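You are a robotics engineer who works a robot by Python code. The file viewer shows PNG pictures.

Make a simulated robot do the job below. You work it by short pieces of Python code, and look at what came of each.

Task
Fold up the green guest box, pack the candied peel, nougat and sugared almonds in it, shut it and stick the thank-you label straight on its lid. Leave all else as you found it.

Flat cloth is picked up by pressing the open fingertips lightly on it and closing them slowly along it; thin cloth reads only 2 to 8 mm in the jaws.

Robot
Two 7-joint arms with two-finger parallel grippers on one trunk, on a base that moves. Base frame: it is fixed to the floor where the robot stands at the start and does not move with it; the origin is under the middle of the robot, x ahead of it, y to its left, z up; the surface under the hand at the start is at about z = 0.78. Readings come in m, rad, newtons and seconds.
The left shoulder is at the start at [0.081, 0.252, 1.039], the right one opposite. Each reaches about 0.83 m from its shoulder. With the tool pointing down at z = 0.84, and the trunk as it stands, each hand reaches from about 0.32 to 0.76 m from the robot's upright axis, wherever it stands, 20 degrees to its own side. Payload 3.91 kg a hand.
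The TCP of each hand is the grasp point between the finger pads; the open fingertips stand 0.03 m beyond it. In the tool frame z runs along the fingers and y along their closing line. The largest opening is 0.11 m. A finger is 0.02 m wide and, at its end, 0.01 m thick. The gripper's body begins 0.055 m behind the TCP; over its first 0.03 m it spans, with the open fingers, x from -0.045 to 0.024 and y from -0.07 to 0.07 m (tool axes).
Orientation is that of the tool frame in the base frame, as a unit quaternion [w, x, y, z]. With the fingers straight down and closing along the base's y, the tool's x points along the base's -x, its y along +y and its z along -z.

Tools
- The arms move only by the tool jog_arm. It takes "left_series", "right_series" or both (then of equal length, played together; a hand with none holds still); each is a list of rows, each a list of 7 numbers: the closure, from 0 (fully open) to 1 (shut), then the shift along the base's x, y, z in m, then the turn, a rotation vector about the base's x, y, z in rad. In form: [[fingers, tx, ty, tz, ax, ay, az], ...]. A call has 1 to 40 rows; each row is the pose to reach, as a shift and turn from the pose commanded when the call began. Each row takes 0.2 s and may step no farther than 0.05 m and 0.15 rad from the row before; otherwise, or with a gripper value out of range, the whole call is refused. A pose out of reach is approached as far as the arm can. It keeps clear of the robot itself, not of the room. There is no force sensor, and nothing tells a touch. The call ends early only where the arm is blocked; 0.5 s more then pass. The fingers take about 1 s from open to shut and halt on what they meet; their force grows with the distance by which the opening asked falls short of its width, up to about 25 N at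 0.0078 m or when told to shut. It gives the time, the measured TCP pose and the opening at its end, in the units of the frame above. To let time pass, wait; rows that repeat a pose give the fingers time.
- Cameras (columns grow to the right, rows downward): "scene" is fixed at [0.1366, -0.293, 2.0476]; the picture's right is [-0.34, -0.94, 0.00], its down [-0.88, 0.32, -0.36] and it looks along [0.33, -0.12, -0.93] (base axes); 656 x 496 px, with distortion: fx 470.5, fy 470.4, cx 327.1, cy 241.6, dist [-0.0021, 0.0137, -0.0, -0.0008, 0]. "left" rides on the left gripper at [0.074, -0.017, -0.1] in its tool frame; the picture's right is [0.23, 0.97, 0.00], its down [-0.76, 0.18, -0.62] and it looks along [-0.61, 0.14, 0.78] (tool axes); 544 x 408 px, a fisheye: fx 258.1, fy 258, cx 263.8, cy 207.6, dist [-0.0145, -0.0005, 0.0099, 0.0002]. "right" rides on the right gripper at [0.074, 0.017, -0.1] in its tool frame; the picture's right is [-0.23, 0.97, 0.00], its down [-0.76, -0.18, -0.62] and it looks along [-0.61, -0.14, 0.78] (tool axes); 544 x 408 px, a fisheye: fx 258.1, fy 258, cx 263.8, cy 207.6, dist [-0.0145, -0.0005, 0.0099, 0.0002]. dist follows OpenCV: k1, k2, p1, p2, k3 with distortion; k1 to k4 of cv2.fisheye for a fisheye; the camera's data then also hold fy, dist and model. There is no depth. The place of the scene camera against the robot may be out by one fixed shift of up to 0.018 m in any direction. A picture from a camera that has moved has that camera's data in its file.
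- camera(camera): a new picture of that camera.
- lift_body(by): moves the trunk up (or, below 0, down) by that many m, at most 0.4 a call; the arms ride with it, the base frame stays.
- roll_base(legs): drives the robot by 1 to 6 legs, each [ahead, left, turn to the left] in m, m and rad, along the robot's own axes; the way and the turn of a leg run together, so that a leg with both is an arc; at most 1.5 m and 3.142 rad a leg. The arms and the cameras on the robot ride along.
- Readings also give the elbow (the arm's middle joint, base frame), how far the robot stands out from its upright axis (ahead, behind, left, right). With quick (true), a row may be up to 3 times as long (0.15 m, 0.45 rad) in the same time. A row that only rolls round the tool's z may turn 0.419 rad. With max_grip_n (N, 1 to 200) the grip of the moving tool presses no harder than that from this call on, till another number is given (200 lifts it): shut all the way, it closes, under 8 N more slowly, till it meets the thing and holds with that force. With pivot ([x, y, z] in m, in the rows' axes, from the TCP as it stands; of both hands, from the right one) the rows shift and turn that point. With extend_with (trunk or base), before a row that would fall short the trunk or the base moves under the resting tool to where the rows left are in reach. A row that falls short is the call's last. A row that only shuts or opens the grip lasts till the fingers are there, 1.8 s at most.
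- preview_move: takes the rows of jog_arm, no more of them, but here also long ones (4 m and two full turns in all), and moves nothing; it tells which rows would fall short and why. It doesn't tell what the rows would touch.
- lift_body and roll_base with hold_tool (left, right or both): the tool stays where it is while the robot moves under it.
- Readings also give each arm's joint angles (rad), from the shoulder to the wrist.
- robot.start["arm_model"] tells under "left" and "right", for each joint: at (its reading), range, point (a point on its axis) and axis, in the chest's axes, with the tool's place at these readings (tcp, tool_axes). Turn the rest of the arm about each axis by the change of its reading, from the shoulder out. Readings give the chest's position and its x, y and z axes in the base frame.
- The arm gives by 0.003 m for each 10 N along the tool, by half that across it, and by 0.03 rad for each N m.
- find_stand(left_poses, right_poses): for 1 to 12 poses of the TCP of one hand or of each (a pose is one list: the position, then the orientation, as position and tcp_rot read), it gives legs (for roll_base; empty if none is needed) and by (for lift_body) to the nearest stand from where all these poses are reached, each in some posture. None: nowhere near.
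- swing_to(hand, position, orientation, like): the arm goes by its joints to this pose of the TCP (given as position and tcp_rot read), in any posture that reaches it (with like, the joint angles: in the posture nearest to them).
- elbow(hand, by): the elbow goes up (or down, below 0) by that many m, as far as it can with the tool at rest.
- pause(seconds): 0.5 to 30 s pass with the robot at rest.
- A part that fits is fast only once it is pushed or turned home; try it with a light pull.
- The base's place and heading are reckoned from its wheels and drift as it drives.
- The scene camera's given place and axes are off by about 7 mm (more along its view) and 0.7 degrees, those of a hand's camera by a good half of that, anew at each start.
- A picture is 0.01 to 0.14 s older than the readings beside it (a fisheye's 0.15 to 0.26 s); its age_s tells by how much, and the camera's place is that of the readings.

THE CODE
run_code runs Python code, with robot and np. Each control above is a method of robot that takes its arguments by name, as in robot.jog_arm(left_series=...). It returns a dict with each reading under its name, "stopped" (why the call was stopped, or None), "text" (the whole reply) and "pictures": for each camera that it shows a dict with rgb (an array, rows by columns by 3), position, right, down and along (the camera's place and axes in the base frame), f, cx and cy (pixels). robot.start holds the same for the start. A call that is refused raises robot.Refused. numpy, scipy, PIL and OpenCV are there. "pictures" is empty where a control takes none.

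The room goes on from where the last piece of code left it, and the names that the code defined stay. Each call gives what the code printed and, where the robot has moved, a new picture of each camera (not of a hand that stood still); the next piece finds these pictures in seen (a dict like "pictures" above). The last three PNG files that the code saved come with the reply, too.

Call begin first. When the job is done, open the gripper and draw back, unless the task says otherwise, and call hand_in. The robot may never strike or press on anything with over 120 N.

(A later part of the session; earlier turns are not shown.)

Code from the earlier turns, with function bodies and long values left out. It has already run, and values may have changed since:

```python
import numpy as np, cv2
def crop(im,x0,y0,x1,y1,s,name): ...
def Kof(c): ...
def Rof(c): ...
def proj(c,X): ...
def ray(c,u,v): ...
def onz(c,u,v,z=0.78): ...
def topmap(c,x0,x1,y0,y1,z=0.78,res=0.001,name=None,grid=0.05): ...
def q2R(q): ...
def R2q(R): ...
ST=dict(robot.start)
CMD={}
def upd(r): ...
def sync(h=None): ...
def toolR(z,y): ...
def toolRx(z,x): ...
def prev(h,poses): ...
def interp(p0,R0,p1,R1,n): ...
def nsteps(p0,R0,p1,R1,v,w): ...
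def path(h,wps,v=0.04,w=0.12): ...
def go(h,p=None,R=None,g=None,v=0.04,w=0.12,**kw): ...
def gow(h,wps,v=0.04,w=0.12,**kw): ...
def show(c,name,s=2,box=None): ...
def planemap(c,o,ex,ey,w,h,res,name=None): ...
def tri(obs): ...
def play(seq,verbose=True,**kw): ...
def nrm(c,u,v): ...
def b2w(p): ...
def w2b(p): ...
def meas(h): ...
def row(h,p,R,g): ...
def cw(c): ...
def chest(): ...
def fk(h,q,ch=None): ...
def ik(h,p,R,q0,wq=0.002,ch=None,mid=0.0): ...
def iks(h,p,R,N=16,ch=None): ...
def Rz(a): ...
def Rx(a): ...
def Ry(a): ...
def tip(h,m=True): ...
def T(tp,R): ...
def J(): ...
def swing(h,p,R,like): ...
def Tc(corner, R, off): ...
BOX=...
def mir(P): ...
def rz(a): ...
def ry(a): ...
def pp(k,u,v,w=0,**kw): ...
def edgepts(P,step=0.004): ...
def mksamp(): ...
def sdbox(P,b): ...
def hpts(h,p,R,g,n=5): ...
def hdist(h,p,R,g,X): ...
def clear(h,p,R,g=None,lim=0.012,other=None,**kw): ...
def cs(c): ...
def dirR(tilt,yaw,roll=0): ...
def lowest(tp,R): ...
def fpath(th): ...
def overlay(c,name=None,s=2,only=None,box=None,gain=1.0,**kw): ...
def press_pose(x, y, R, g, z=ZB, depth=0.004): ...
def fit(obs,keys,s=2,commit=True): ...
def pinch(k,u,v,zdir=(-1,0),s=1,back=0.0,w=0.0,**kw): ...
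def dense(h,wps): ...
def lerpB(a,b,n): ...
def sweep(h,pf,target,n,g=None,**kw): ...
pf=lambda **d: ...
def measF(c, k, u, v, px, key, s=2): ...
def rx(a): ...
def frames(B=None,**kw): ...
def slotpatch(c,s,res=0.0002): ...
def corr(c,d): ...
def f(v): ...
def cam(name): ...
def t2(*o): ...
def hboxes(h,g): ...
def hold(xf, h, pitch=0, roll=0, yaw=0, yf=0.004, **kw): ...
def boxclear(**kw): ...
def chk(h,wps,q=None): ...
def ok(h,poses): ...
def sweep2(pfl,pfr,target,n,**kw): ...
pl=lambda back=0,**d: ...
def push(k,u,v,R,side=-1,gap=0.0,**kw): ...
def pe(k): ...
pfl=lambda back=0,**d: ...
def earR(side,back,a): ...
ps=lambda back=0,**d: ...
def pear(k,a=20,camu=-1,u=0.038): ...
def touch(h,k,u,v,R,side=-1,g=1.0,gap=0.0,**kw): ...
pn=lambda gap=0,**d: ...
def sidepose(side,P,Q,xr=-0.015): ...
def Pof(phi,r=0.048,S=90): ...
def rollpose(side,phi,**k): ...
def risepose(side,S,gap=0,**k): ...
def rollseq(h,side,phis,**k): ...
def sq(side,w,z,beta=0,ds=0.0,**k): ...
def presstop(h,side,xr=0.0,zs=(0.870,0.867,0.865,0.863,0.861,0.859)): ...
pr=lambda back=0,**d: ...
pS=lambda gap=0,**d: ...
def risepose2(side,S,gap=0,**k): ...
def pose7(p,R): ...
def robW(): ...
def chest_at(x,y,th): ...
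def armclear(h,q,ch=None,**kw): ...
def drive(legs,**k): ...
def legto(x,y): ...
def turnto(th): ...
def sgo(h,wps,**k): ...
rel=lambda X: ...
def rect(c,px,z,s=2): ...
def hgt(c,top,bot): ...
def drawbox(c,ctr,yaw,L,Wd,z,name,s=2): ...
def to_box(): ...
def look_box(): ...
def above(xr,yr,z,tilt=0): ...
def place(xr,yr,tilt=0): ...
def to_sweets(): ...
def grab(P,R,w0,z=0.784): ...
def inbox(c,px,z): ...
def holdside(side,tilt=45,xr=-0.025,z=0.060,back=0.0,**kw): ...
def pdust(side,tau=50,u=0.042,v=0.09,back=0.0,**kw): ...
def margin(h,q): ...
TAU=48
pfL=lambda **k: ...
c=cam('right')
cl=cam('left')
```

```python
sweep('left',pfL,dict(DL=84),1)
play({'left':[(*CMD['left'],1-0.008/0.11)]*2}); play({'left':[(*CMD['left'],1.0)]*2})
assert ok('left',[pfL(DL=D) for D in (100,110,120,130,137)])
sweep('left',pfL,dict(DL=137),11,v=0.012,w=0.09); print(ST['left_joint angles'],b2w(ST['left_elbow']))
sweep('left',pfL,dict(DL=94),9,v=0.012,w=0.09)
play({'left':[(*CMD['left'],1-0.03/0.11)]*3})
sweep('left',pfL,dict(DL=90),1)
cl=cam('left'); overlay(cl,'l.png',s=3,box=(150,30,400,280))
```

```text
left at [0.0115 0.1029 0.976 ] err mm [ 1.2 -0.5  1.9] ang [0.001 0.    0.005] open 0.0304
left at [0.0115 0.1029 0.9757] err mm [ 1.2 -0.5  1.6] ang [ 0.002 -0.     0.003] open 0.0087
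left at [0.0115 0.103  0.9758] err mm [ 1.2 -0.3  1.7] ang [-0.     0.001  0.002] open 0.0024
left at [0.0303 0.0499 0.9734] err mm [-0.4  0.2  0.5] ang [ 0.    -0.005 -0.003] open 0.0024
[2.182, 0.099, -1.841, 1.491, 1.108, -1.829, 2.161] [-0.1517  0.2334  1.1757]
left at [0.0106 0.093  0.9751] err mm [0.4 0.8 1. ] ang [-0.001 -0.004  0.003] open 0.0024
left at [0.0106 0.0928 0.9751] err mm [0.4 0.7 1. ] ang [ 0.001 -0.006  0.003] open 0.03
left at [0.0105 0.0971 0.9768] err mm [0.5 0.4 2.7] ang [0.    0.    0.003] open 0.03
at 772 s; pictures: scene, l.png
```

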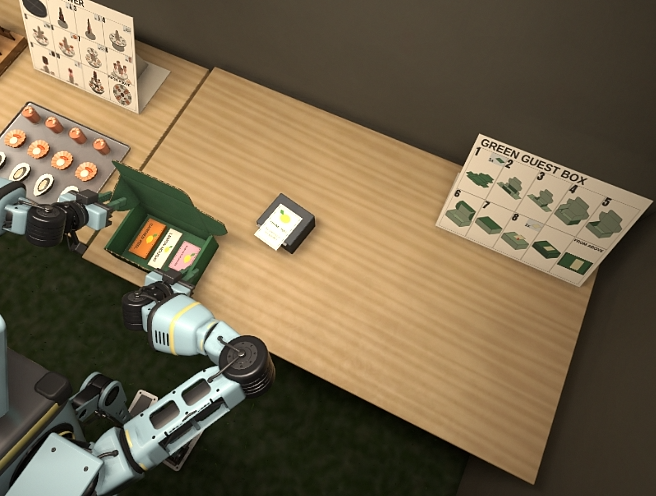

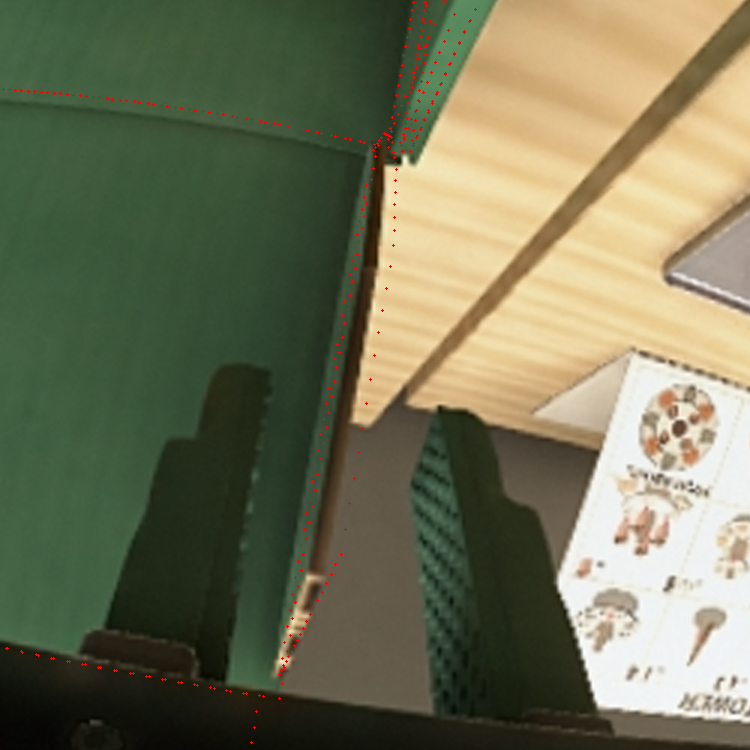

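```python
BOX['DL']=92.5
def chkpath(h,wp,lim=0.008,g=None,skip=()):
    for a,b,c_ in path(h,wp,0.02,0.08):
        r=clear(h,a,b,c_ if g is None else g,lim=lim)
        for k in skip: r.pop(k,None)
        if r: print(np.round(a,3),r)
p,R=holdside('L',45,xr=-0.022,z=0.058)
wp=[pfL(back=0.06),(p+[-0.02,0,0.08],R),(p+[-0.005,0,0.03],R),(p,R)]
chkpath('left',wp)
sgo('left',wp,v=0.02)
play({'left':[(*CMD['left'],1-0.012/0.11)]*2}); play({'left':[(*CMD['left'],1.0)]*2})
# right hand lets go and moves round
play({'right':[(*CMD['right'],1-0.03/0.11)]*3})
pfR=lambda **k:pdust('R',TAU,**k)
pr0,Rr0=CMD['right']
wp=[(pr0+[-0.005,0,0.04],Rr0),([-0.08,-0.2,0.96],dirR(35,25)),([-0.02,-0.25,1.01],dirR(45,70)),pfR(back=0.055)]
chkpath('right',wp)
sgo('right',wp,v=0.03)
c=cam('right'); overlay(c,'a.png',s=2,gain=1.5)
```

```text
left at [-0.0568  0.103   0.8629] err mm [-0.7  0.3  2.3] ang [-0.003  0.005  0.003] open 0.03
left at [-0.0568  0.1033  0.8626] err mm [-0.7  0.6  2. ] ang [-0.003  0.005  0.003] open 0.0124
left at [-0.0568  0.1034  0.8626] err mm [-0.7  0.7  2. ] ang [-0.003  0.005  0.003] open 0.0088
right at [-0.0551 -0.1308  0.8601] err mm [-0.6  0.4 -0.5] ang [ 0.002 -0.001 -0.003] open 0.0297
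right at [ 0.0794 -0.2291  1.0074] err mm [ 0.8 -1.   0.4] ang [0.003 0.002 0.005] open 0.0297
at 781 s; pictures: scene, right, left, a.png
```

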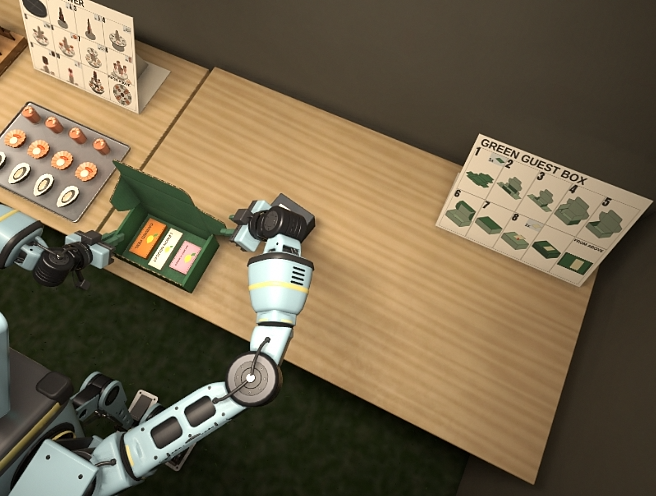

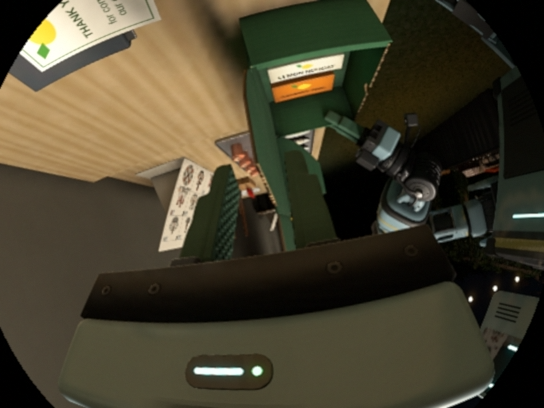

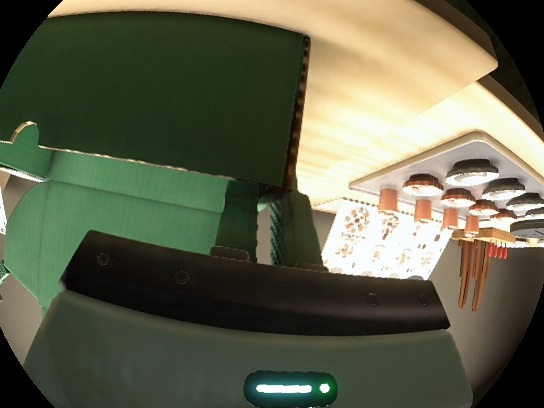

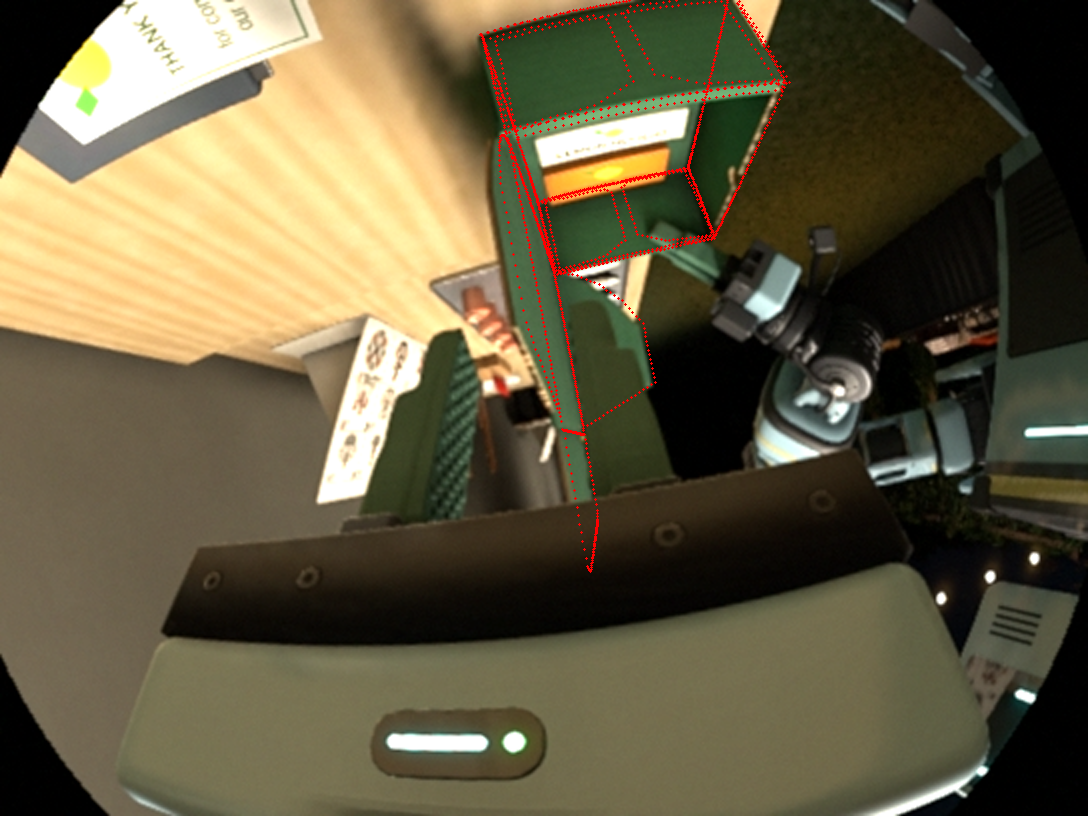

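```python
assert ok('right',[pfR()]+[pfR(DR=D) for D in (30,60,90,115,130,137)])
gow('right',[pfR()],v=0.02)
play({'right':[(*CMD['right'],1-0.008/0.11)]*2}); play({'right':[(*CMD['right'],1.0)]*2})
sweep('right',pfR,dict(DR=90),18,v=0.012,w=0.09)
c=cam('right'); overlay(c,'a.png',s=2,gain=1.5)
for D in (110,128,137): print(clear('right',*pfR(DR=D),lim=0.025,DR=D))
```

```text
right at [ 0.0757 -0.1869  0.971 ] err mm [-0.4  0.4  0.8] ang [0.001 0.001 0.005] open 0.0297
right at [ 0.0757 -0.1869  0.971 ] err mm [-0.4  0.4  0.8] ang [0.001 0.001 0.005] open 0.008
right at [ 0.0766 -0.1887  0.9706] err mm [ 0.5 -1.5  0.4] ang [-0.    -0.004  0.   ] open 0.0026
right at [ 0.0116 -0.1236  0.9749] err mm [ 0.2 -0.2  0.8] ang [ 0.002 -0.009  0.002] open 0.0026
{'DR': (-1.2, 'root-')}
{'lid': (20.6, 'tip+'), 'DR': (-1.2, 'root-'), 'left': (40.4, 'bump')}
{'lid': (15.7, 'tip+'), 'DR': (-1.2, 'tip+'), 'tuck': (17.9, 'body'), 'left': (41.9, 'bump')}
at 788 s; pictures: scene, right, a.png
```

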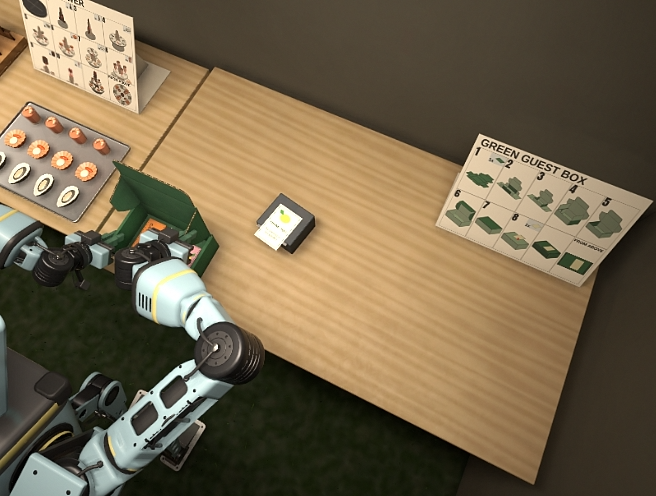

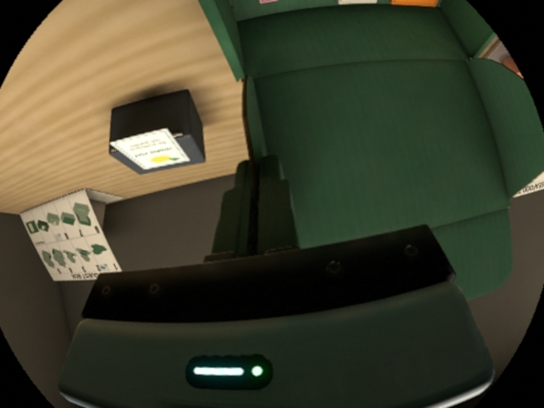

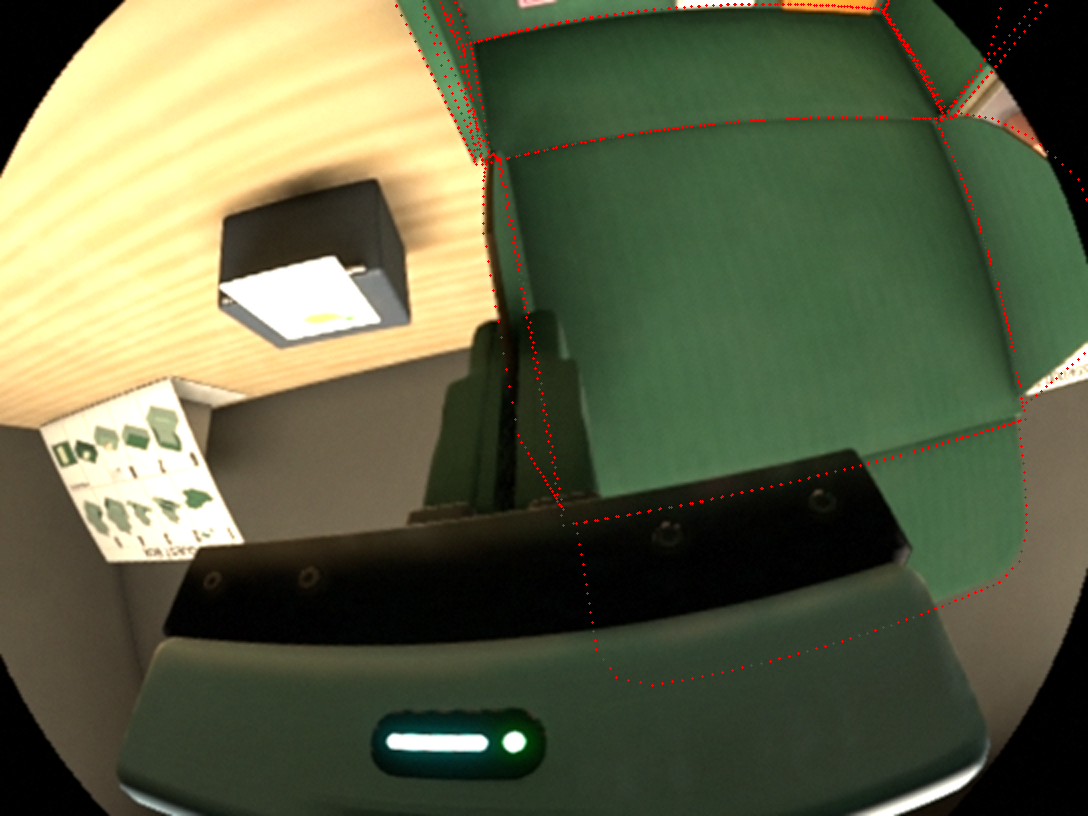

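```python
sweep('right',pfR,dict(DR=136),10,v=0.012,w=0.09); print(ST['right_joint angles'],b2w(ST['right_elbow']))
sweep('right',pfR,dict(DR=94),9,v=0.012,w=0.09)
play({'right':[(*CMD['right'],1-0.03/0.11)]*3})
sweep('right',pfR,dict(DR=90),1)
c=cam('right'); overlay(c,'a.png',s=3,box=(150,30,400,280),gain=1.5)
```

```text
right at [ 0.0306 -0.0764  0.9735] err mm [-0.2  0.6  0.6] ang [-0.    -0.004  0.004] open 0.0026
[2.206, 0.047, -1.85, 1.459, 1.122, -1.808, 2.138] [-0.1554 -0.2608  1.1786]
right at [ 0.0112 -0.1191  0.9747] err mm [-0.4 -0.3  0.6] ang [ 0.001 -0.009  0.003] open 0.0026
right at [ 0.0113 -0.118   0.9746] err mm [-0.3  0.9  0.5] ang [-0.002 -0.001  0.003] open 0.0301
right at [ 0.0125 -0.123   0.9747] err mm [1.  0.4 0.6] ang [-0.     0.002  0.002] open 0.0301
at 794 s; pictures: scene, right, a.png
```

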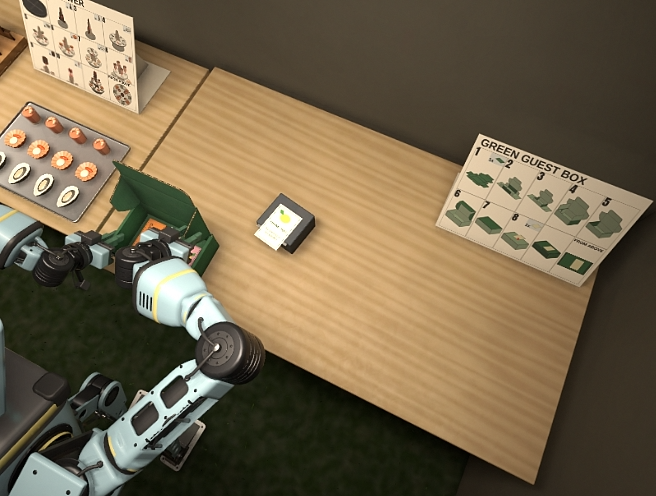

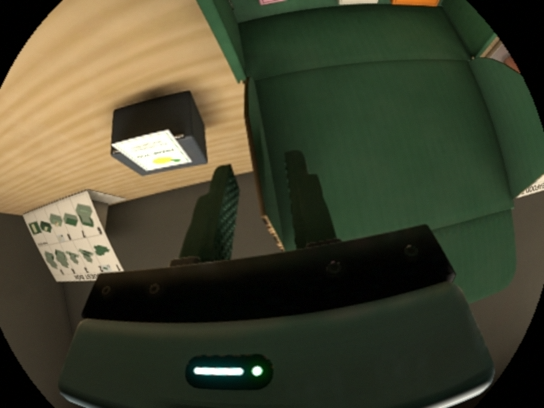

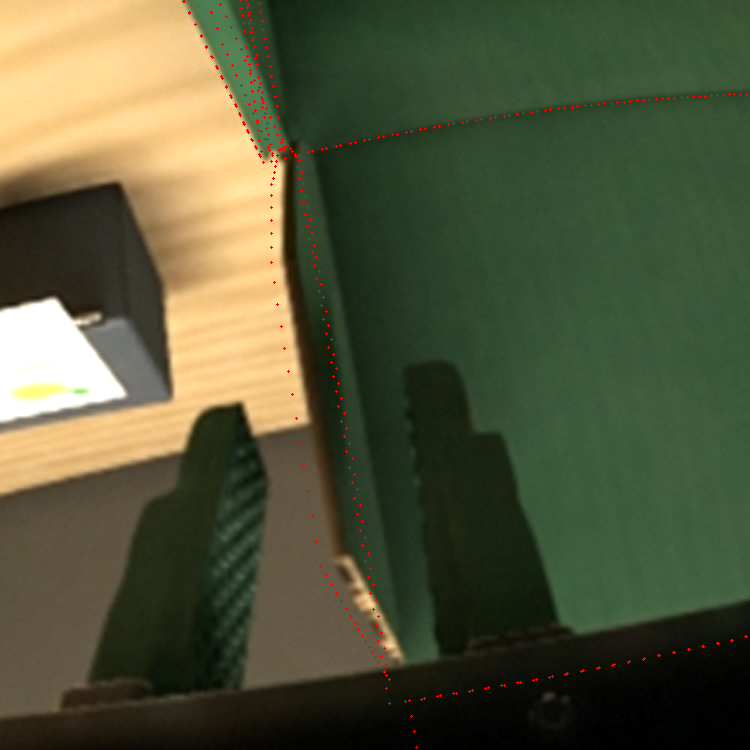

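```python
fit([(c,'DR',(0.069,0.118),(791,648)),(c,'DR',(0.069,0.065),(740,352)),(c,'DR',(0.0,0.146),(852,752)),(c,'DR',(0.0,0.002),(748,236))],['DR','lid','y','z'],s=3,commit=False)
BOX['DR']=91
def ptuck(s=1,u=0.035,v=-0.025,skew=0,back=0.0,**kw):
    t=np.radians(skew); return pinch('tuck',u,v,zdir=(-np.cos(t),np.sin(t)),s=s,back=back,**kw)
states=[dict(tuck=t) for t in (0,25,50,75,104)]+[dict(tuck=104-d,lid=-1.5+d) for d in (12,25,37)]
for s in (1,-1):
  for skew in (0,30):
    print('s',s,'skew',skew,'cam dir',np.round(ptuck(s)[1].apply([1,0,0]),2)); q=np.array(ST['right_joint angles'])
    for st in states:
        p,R=ptuck(s,skew=skew,**st); q,e,a,pts=ik('right',p,R,q,mid=0.004); cl_=clear('right',p,R,0.975,lim=0.015,**st); cl_.pop('tuck',None)
        print(' ',st,np.round(q,2),round(e,3),round(a,2),'elb',np.round(pts[3],2),cl_)
```

```text
{'DR': 90.608, 'lid': -4.0811, 'y': -0.0115, 'z': 0.7776} res px [ 0.1  0.3 -0.1 -0.2 -1.8 -0.7  2.1  0.9]
s 1 skew 0 cam dir [ 0.01 -1.    0.  ]
  {'tuck': 0} [ 2.24 -0.15 -1.49  0.49  1.66 -1.82 -0.92] 0.001 0.01 elb [-0.17 -0.2   1.2 ] {}
  {'tuck': 25} [ 2.26  0.19 -1.55  1.36  1.43 -1.53 -0.41] 0.0 0.0 elb [-0.16 -0.31  1.21] {}
  {'tuck': 50} [ 2.22  0.29 -1.62  1.79  0.93 -1.48 -0.04] 0.0 0.0 elb [-0.16 -0.34  1.19] {}
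  {'tuck': 75} [ 2.05  0.3  -1.71  1.99  0.28 -1.64  0.16] 0.0 0.0 elb [-0.16 -0.35  1.13] {}
  {'tuck': 104} [ 1.5   0.31 -1.53  1.89 -0.71 -1.54 -0.03] 0.0 0.0 elb [-0.2  -0.35  0.97] {}
  {'tuck': 92, 'lid': 10.5} [ 1.2   0.27 -1.28  1.98 -0.91 -1.41 -0.27] 0.0 0.0 elb [-0.26 -0.34  0.9 ] {}
  {'tuck': 79, 'lid': 23.5} [ 0.98  0.22 -1.16  2.05 -1.05 -1.31 -0.39] 0.0 0.0 elb [-0.31 -0.32  0.85] {}
  {'tuck': 67, 'lid': 35.5} [ 0.82  0.2  -1.12  2.09 -1.16 -1.24 -0.42] 0.0 0.0 elb [-0.36 -0.31  0.83] {}
s 1 skew 30 cam dir [ 0.01 -1.    0.  ]
  {'tuck': 0} [ 2.07  0.21 -1.23  0.94  1.82 -1.55 -0.8 ] 0.0 0.0 elb [-0.15 -0.32  1.15] {}
  {'tuck': 25} [ 2.    0.44 -1.25  1.53  1.48 -1.24 -0.61] 0.0 0.0 elb [-0.17 -0.39  1.13] {}
  {'tuck': 50} [ 1.85  0.56 -1.24  1.91  0.93 -1.08 -0.43] 0.0 0.0 elb [-0.19 -0.43  1.09] {}
  {'tuck': 75} [ 1.58  0.59 -1.21  2.09  0.25 -0.98 -0.37] 0.0 0.0 elb [-0.22 -0.44  1.01] {}
  {'tuck': 104} [ 1.21  0.55 -1.12  2.   -0.64 -0.66 -0.24] 0.0 0.0 elb [-0.27 -0.42  0.92] {}
  {'tuck': 92, 'lid': 10.5} [ 1.14  0.57 -1.11  2.1  -0.65 -0.71 -0.29] 0.0 0.0 elb [-0.29 -0.43  0.91] {}
  {'tuck': 79, 'lid': 23.5} [ 1.05  0.58 -1.11  2.18 -0.7  -0.74 -0.33] 0.0 0.0 elb [-0.31 -0.43  0.9 ] {}
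  {'tuck': 67, 'lid': 35.5} [ 0.95  0.58 -1.1   2.23 -0.78 -0.74 -0.34] 0.0 0.0 elb [-0.34 -0.43  0.88] {}
s -1 skew 0 cam dir [-0.01  1.   -0.  ]
  {'tuck': 0} [ 2.25 -0.15 -1.5   0.48  1.67 -1.81  2.21] 0.0 0.0 elb [-0.17 -0.19  1.2 ] {}
  {'tuck': 25} [ 2.24  0.19 -1.51  1.36  1.4  -1.55  2.72] 0.0 0.0 elb [-0.16 -0.31  1.2 ] {}
  {'tuck': 50} [ 1.92  0.26 -1.28  1.79  0.7  -1.71  2.89] 0.0 0.0 elb [-0.16 -0.33  1.11] {}
  {'tuck': 75} [ 1.31  0.13 -0.98  1.99 -0.26 -1.65  2.5 ] 0.0 0.0 elb [-0.22 -0.29  0.93] {}
  {'tuck': 104} [ 0.93  0.1  -0.92  1.89 -1.02 -1.05  2.68] 0.0 0.0 elb [-0.32 -0.28  0.85] {'left': (6.2, 'wrist')}
  {'tuck': 92, 'lid': 10.5} [ 0.78  0.04 -0.86  1.98 -1.09 -0.98  2.58] 0.0 0.0 elb [-0.36 -0.26  0.82] {'left': (-3.5, 'wrist')}
  {'tuck': 79, 'lid': 23.5} [ 0.67  0.04 -0.87  2.05 -1.17 -0.97  2.56] 0.0 0.0 elb [-0.4  -0.26  0.81] {'left': (-3.5, 'wrist')}
  {'tuck': 67, 'lid': 35.5} [ 0.58  0.05 -0.9   2.09 -1.26 -0.96  2.6 ] 0.0 0.0 elb [-0.43 -0.27  0.81] {'left': (-3.5, 'wrist')}
s -1 skew 30 cam dir [-0.01  1.   -0.  ]
  {'tuck': 0} [ 2.11  0.22 -1.33  0.94  1.9  -1.51  2.33] 0.0 0.0 elb [-0.15 -0.32  1.17] {}
  {'tuck': 25} [ 2.01  0.45 -1.27  1.53  1.5  -1.23  2.53] 0.0 0.0 elb [-0.17 -0.39  1.14] {}
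  {'tuck': 50} [ 1.64  0.47 -0.98  1.91  0.85 -1.25  2.56] 0.0 0.0 elb [-0.19 -0.4   1.03] {}
  {'tuck': 75} [ 1.18  0.36 -0.75  2.09  0.28 -1.1   2.27] 0.0 0.0 elb [-0.26 -0.37  0.91] {}
  {'tuck': 104} [ 0.81  0.22 -0.6   2.   -0.1  -0.44  1.94] 0.0 0.0 elb [-0.35 -0.33  0.83] {'DR': (6.5, 'bump')}
  {'tuck': 92, 'lid': 10.5} [ 0.71  0.2  -0.58  2.1  -0.09 -0.47  1.85] 0.0 0.0 elb [-0.38 -0.32  0.82] {}
  {'tuck': 79, 'lid': 23.5} [ 0.59  0.19 -0.57  2.18 -0.11 -0.47  1.8 ] 0.0 0.0 elb [-0.42 -0.32  0.81] {}
  {'tuck': 67, 'lid': 35.5} [ 0.48  0.18 -0.57  2.23 -0.14 -0.43  1.76] 0.0 0.0 elb [-0.45 -0.32  0.81] {}
at 794 s; pictures: none, as the robot has not moved
```

```python
pfT=lambda **k:ptuck(1,skew=20,v=-0.015,**k)
pT,RT=pfT(back=0.055)
wp=[pfR(back=0.07),([-0.02,-0.15,1.10],dirR(30,45)),(pT+[-0.04,0,0.01],RT),(pT,RT)]
chkpath('right',wp,lim=0.012)
assert ok('right',wp+[pfT()]+[pfT(tuck=t) for t in (25,50,75,104)])
sgo('right',wp,v=0.03)
c=cam('right'); overlay(c,'a.png',s=2,gain=1.3); print(ST['right_joint angles'])
```

```text
right at [ 0.084  -0.0568  1.1262] err mm [-0.7  0.1 -0.5] ang [-0.001  0.005  0.002] open 0.0301
[2.342, 0.065, -1.553, 0.658, 2.046, -1.665, -0.901]
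at 798 s; pictures: scene, right, a.png
```

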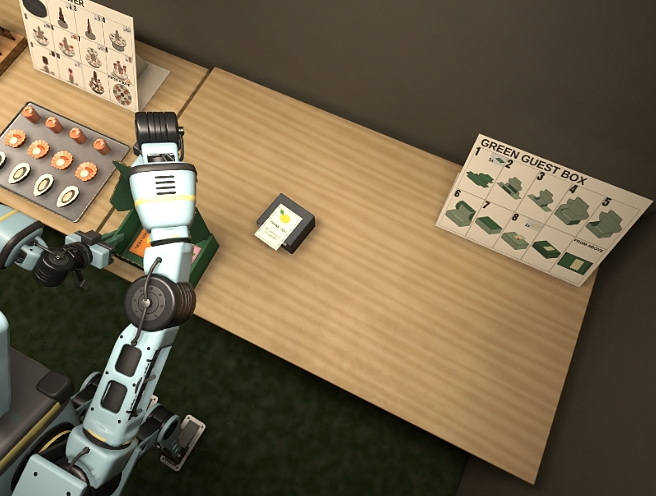

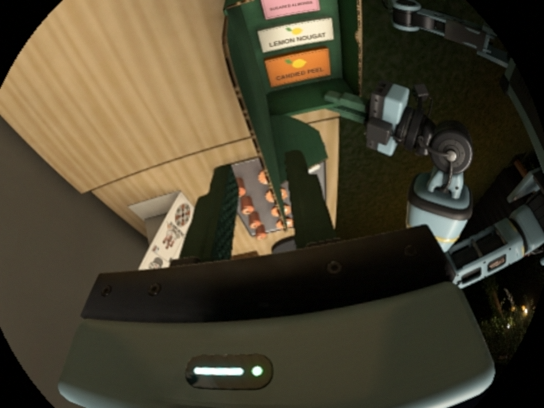

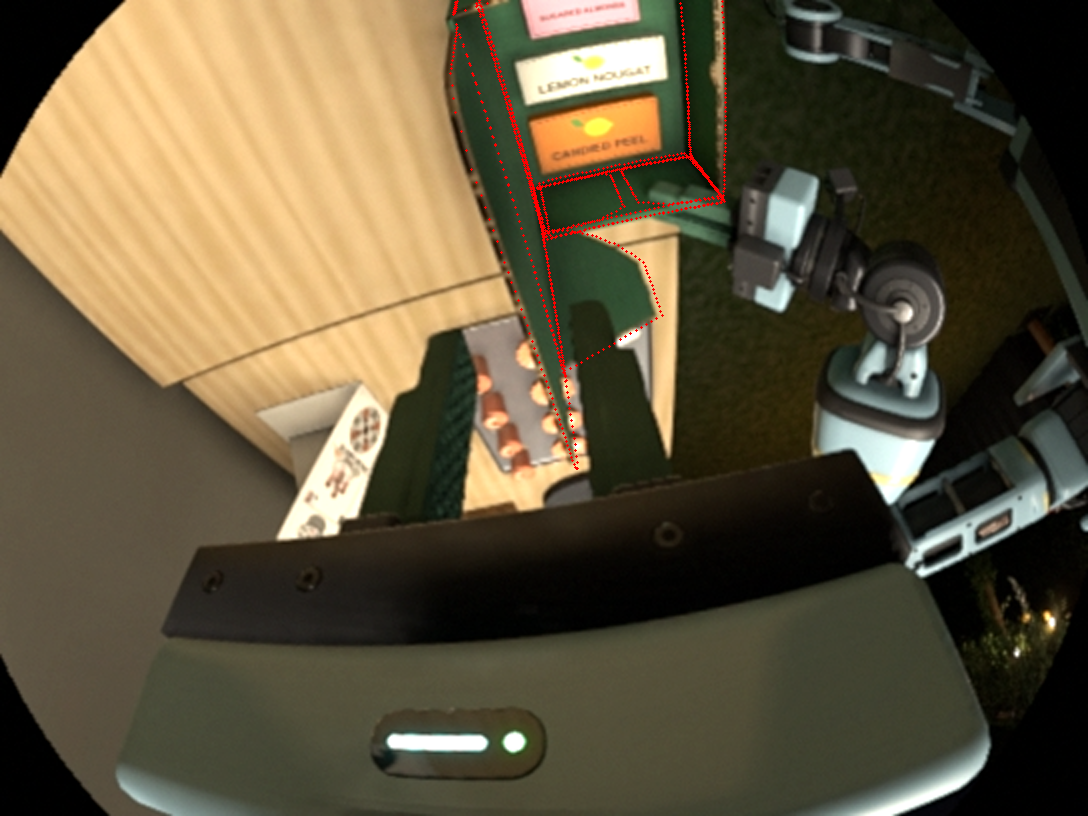

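```python
gow('right',[pfT()],v=0.02)
play({'right':[(*CMD['right'],1-0.008/0.11)]*2}); play({'right':[(*CMD['right'],1.0)]*2})
for t in (50,80,104): print(clear('right',*pfT(tuck=t),lim=0.025,tuck=t))
sweep('right',pfT,dict(tuck=60),12,v=0.012,w=0.09)
c=cam('right'); overlay(c,'a0.png',s=2,gain=1.3)
sweep('right',pfT,dict(tuck=104),9,v=0.012,w=0.09)
c=cam('right'); overlay(c,'a.png',s=2,gain=1.3); print(ST['right_joint angles'],b2w(ST['right_elbow']))
cl=cam('left'); overlay(cl,'l.png',s=2)
```

```text
right at [ 0.0819 -0.0387  1.0758] err mm [ 0.4 -0.5  0.7] ang [-0.     0.003 -0.005] open 0.0301
right at [ 0.0819 -0.0385  1.0758] err mm [ 0.4 -0.4  0.7] ang [-0.     0.003 -0.005] open 0.0086
right at [ 0.0819 -0.0386  1.0758] err mm [ 0.4 -0.5  0.7] ang [-0.003  0.002 -0.003] open 0.002
{'tuck': (-1.2, 'root+')}
{'tuck': (-1.2, 'tip-')}
{'tuck': (-1.2, 'tip-')}
right at [ 0.0249 -0.0394  1.0452] err mm [-0.1 -0.9 -1.7] ang [0.003 0.014 0.004] open 0.002
right at [ 0.0164 -0.039   0.9996] err mm [ 0.9 -0.4 -1. ] ang [-0.005  0.007  0.005] open 0.002
[2.007, 0.401, -2.063, 1.986, -0.532, -1.382, 0.433] [-0.1659 -0.3798  1.1048]
at 806 s; pictures: scene, right, a0.png, a.png, l.png
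```

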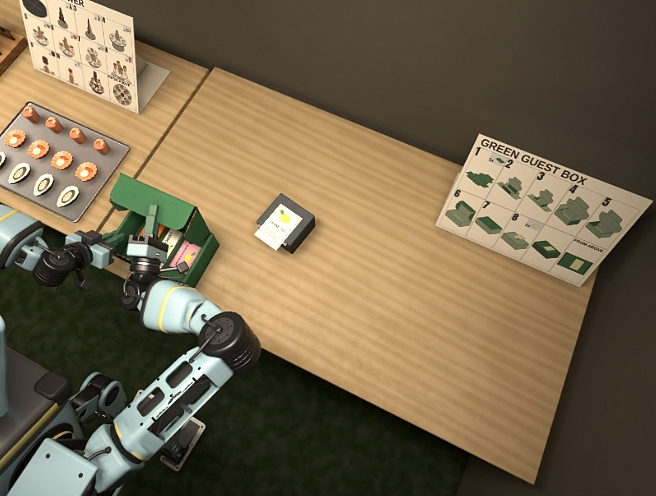

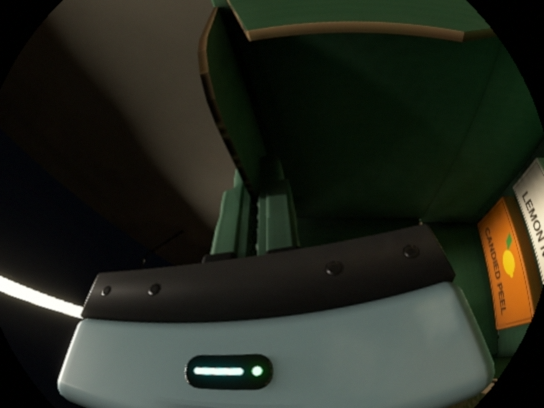

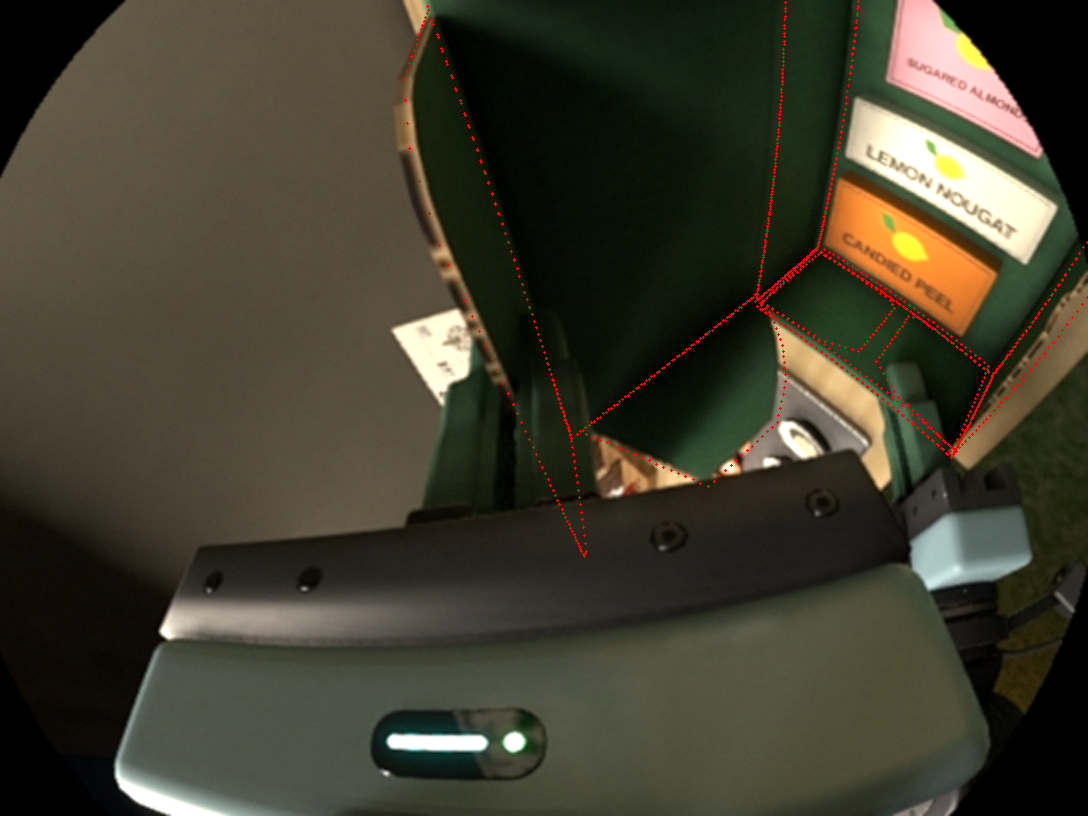

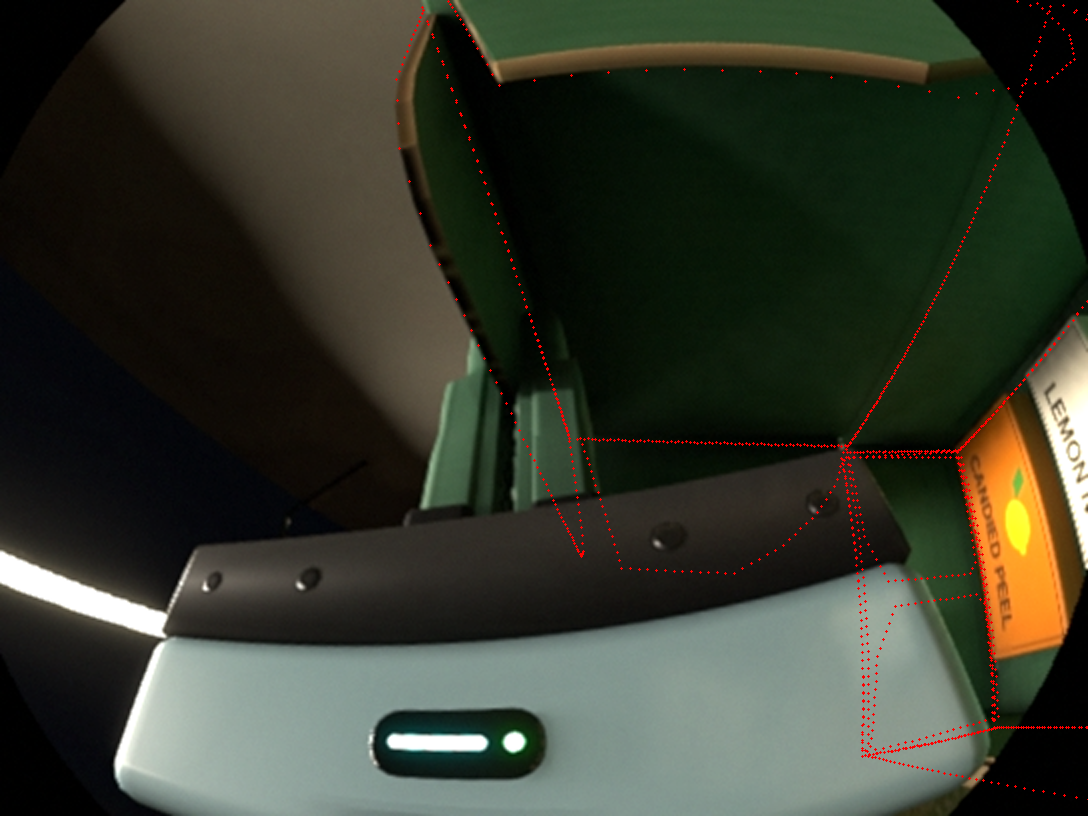

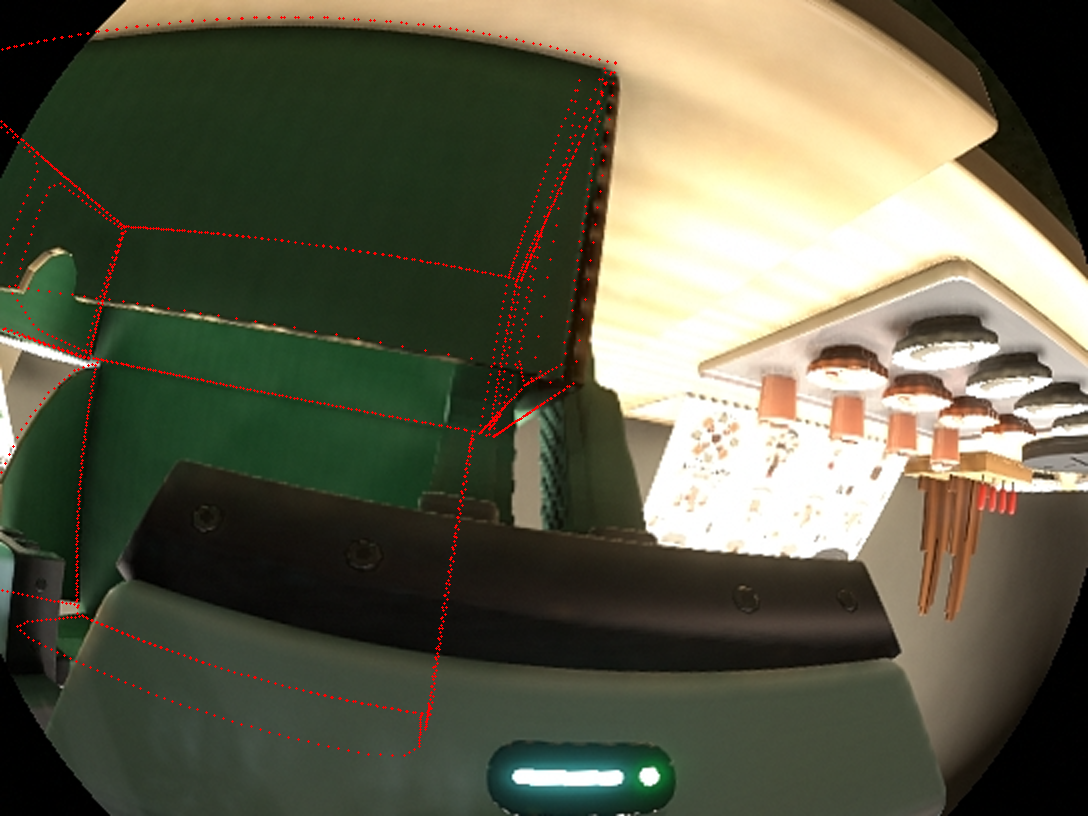

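```python
for st in (dict(tuck=85,lid=5),dict(tuck=68,lid=12)):
    print(clear('right',*pfT(**st),lim=0.02,**st),clear('left',*CMD['left'],lim=0.02,**st))
assert ok('right',[pfT(tuck=85,lid=5),pfT(tuck=68,lid=12),pfT(tuck=64,lid=28),pfT(tuck=62,lid=42)])
sweep('right',pfT,dict(tuck=68,lid=12),9,v=0.01,w=0.08)
play({'left':[(*CMD['left'],1-0.03/0.11)]*3})
pl0,Rl0=CMD['left']
Rv=dirR(25,-35); pv=np.array([-0.01,0.19,0.93])
wp=[(pl0+[-0.012,0,0.035],Rl0),(pl0+[-0.03,0.07,0.06],Rl0,1.0),(pv,Rv)]
chkpath('left',wp,lim=0.01)
sgo('left',wp,v=0.02)
cl=cam('left'); overlay(cl,'l.png',s=2); c=cam('right'); overlay(c,'a.png',s=2,gain=1.6)
```

```text
{'tuck': (-1.2, 'root-')} {'F': (12.2, 'root-'), 'FL': (-2.2, 'tip+'), 'SL': (-4.7, 'tip+'), 'RL': (-4.7, 'root-'), 'IL': (-4.7, 'tip-')}
{'tuck': (-1.2, 'tip-')} {'F': (12.2, 'root-'), 'FL': (-2.2, 'tip+'), 'SL': (-4.7, 'tip+'), 'RL': (-4.7, 'root-'), 'IL': (-4.7, 'tip-')}
right at [-0.0196 -0.0382  1.0223] err mm [ 0.2  0.6 -0.9] ang [-0.001 -0.001 -0.003] open 0.002
left at [-0.0552  0.1027  0.8608] err mm [0.8 0.  0.2] ang [-0.    -0.004  0.   ] open 0.0299
left at [-0.0083  0.1912  0.9332] err mm [1.7 1.2 3.2] ang [-0.001  0.003  0.003] open 0.0002
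at 812 s; pictures: scene, right, left, l.png, a.png
```

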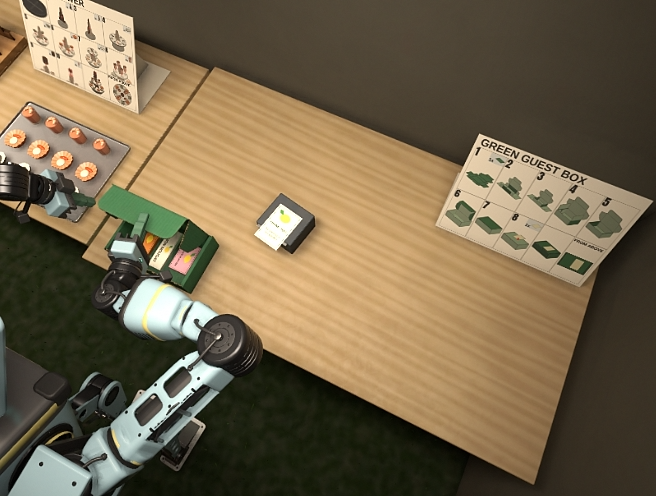

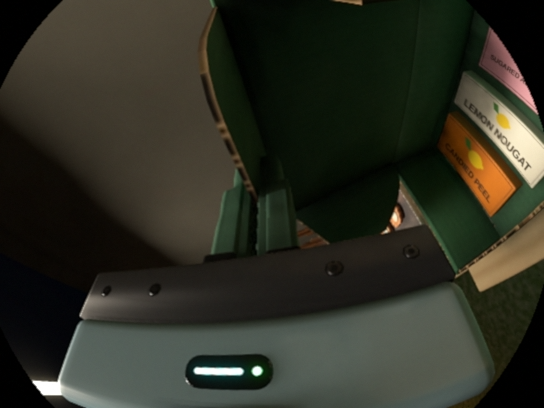

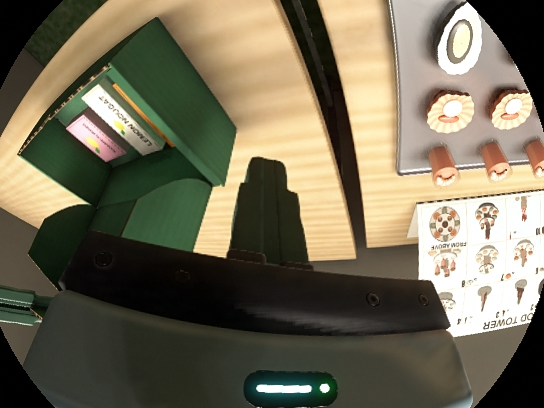

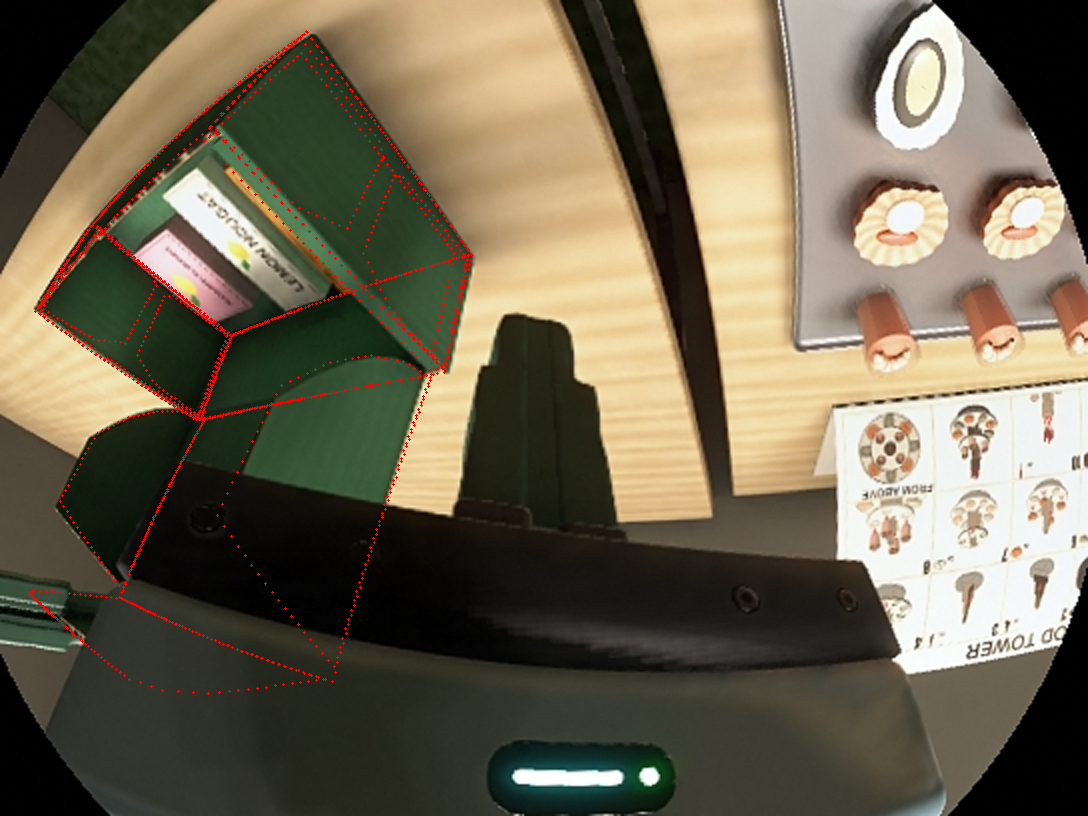

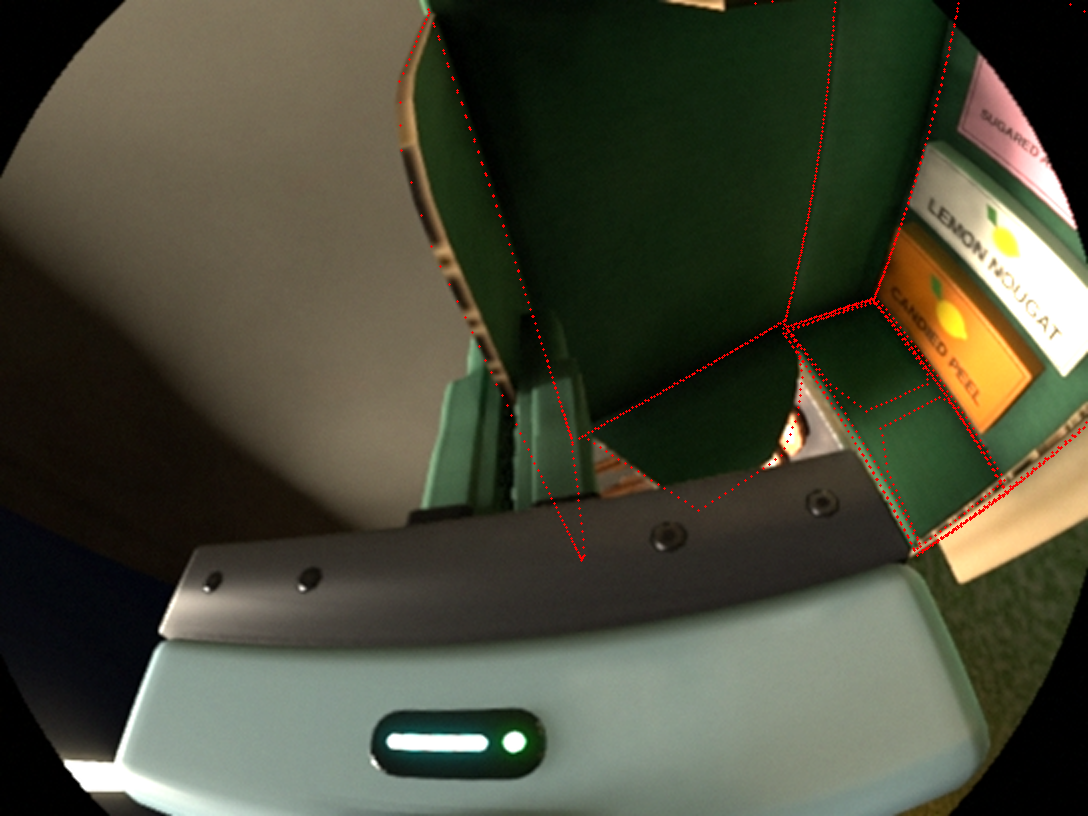

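```python
sweep('right',pfT,dict(tuck=65,lid=27),6,v=0.008,w=0.06)
cl=cam('left'); overlay(cl,'l.png',s=3,box=(0,60,300,330),gain=1.4); show(cl,'l0.png',3,box=(0,60,300,330))
sc=cam('scene'); show(sc,'s.png',6,box=(140,180,240,300))
```

```text
right at [-0.06   -0.0392  0.9985] err mm [-0.9 -0.1  0.4] ang [ 0.004 -0.014  0.004] open 0.002
at 814 s; pictures: scene, right, l.png, l0.png, s.png
```

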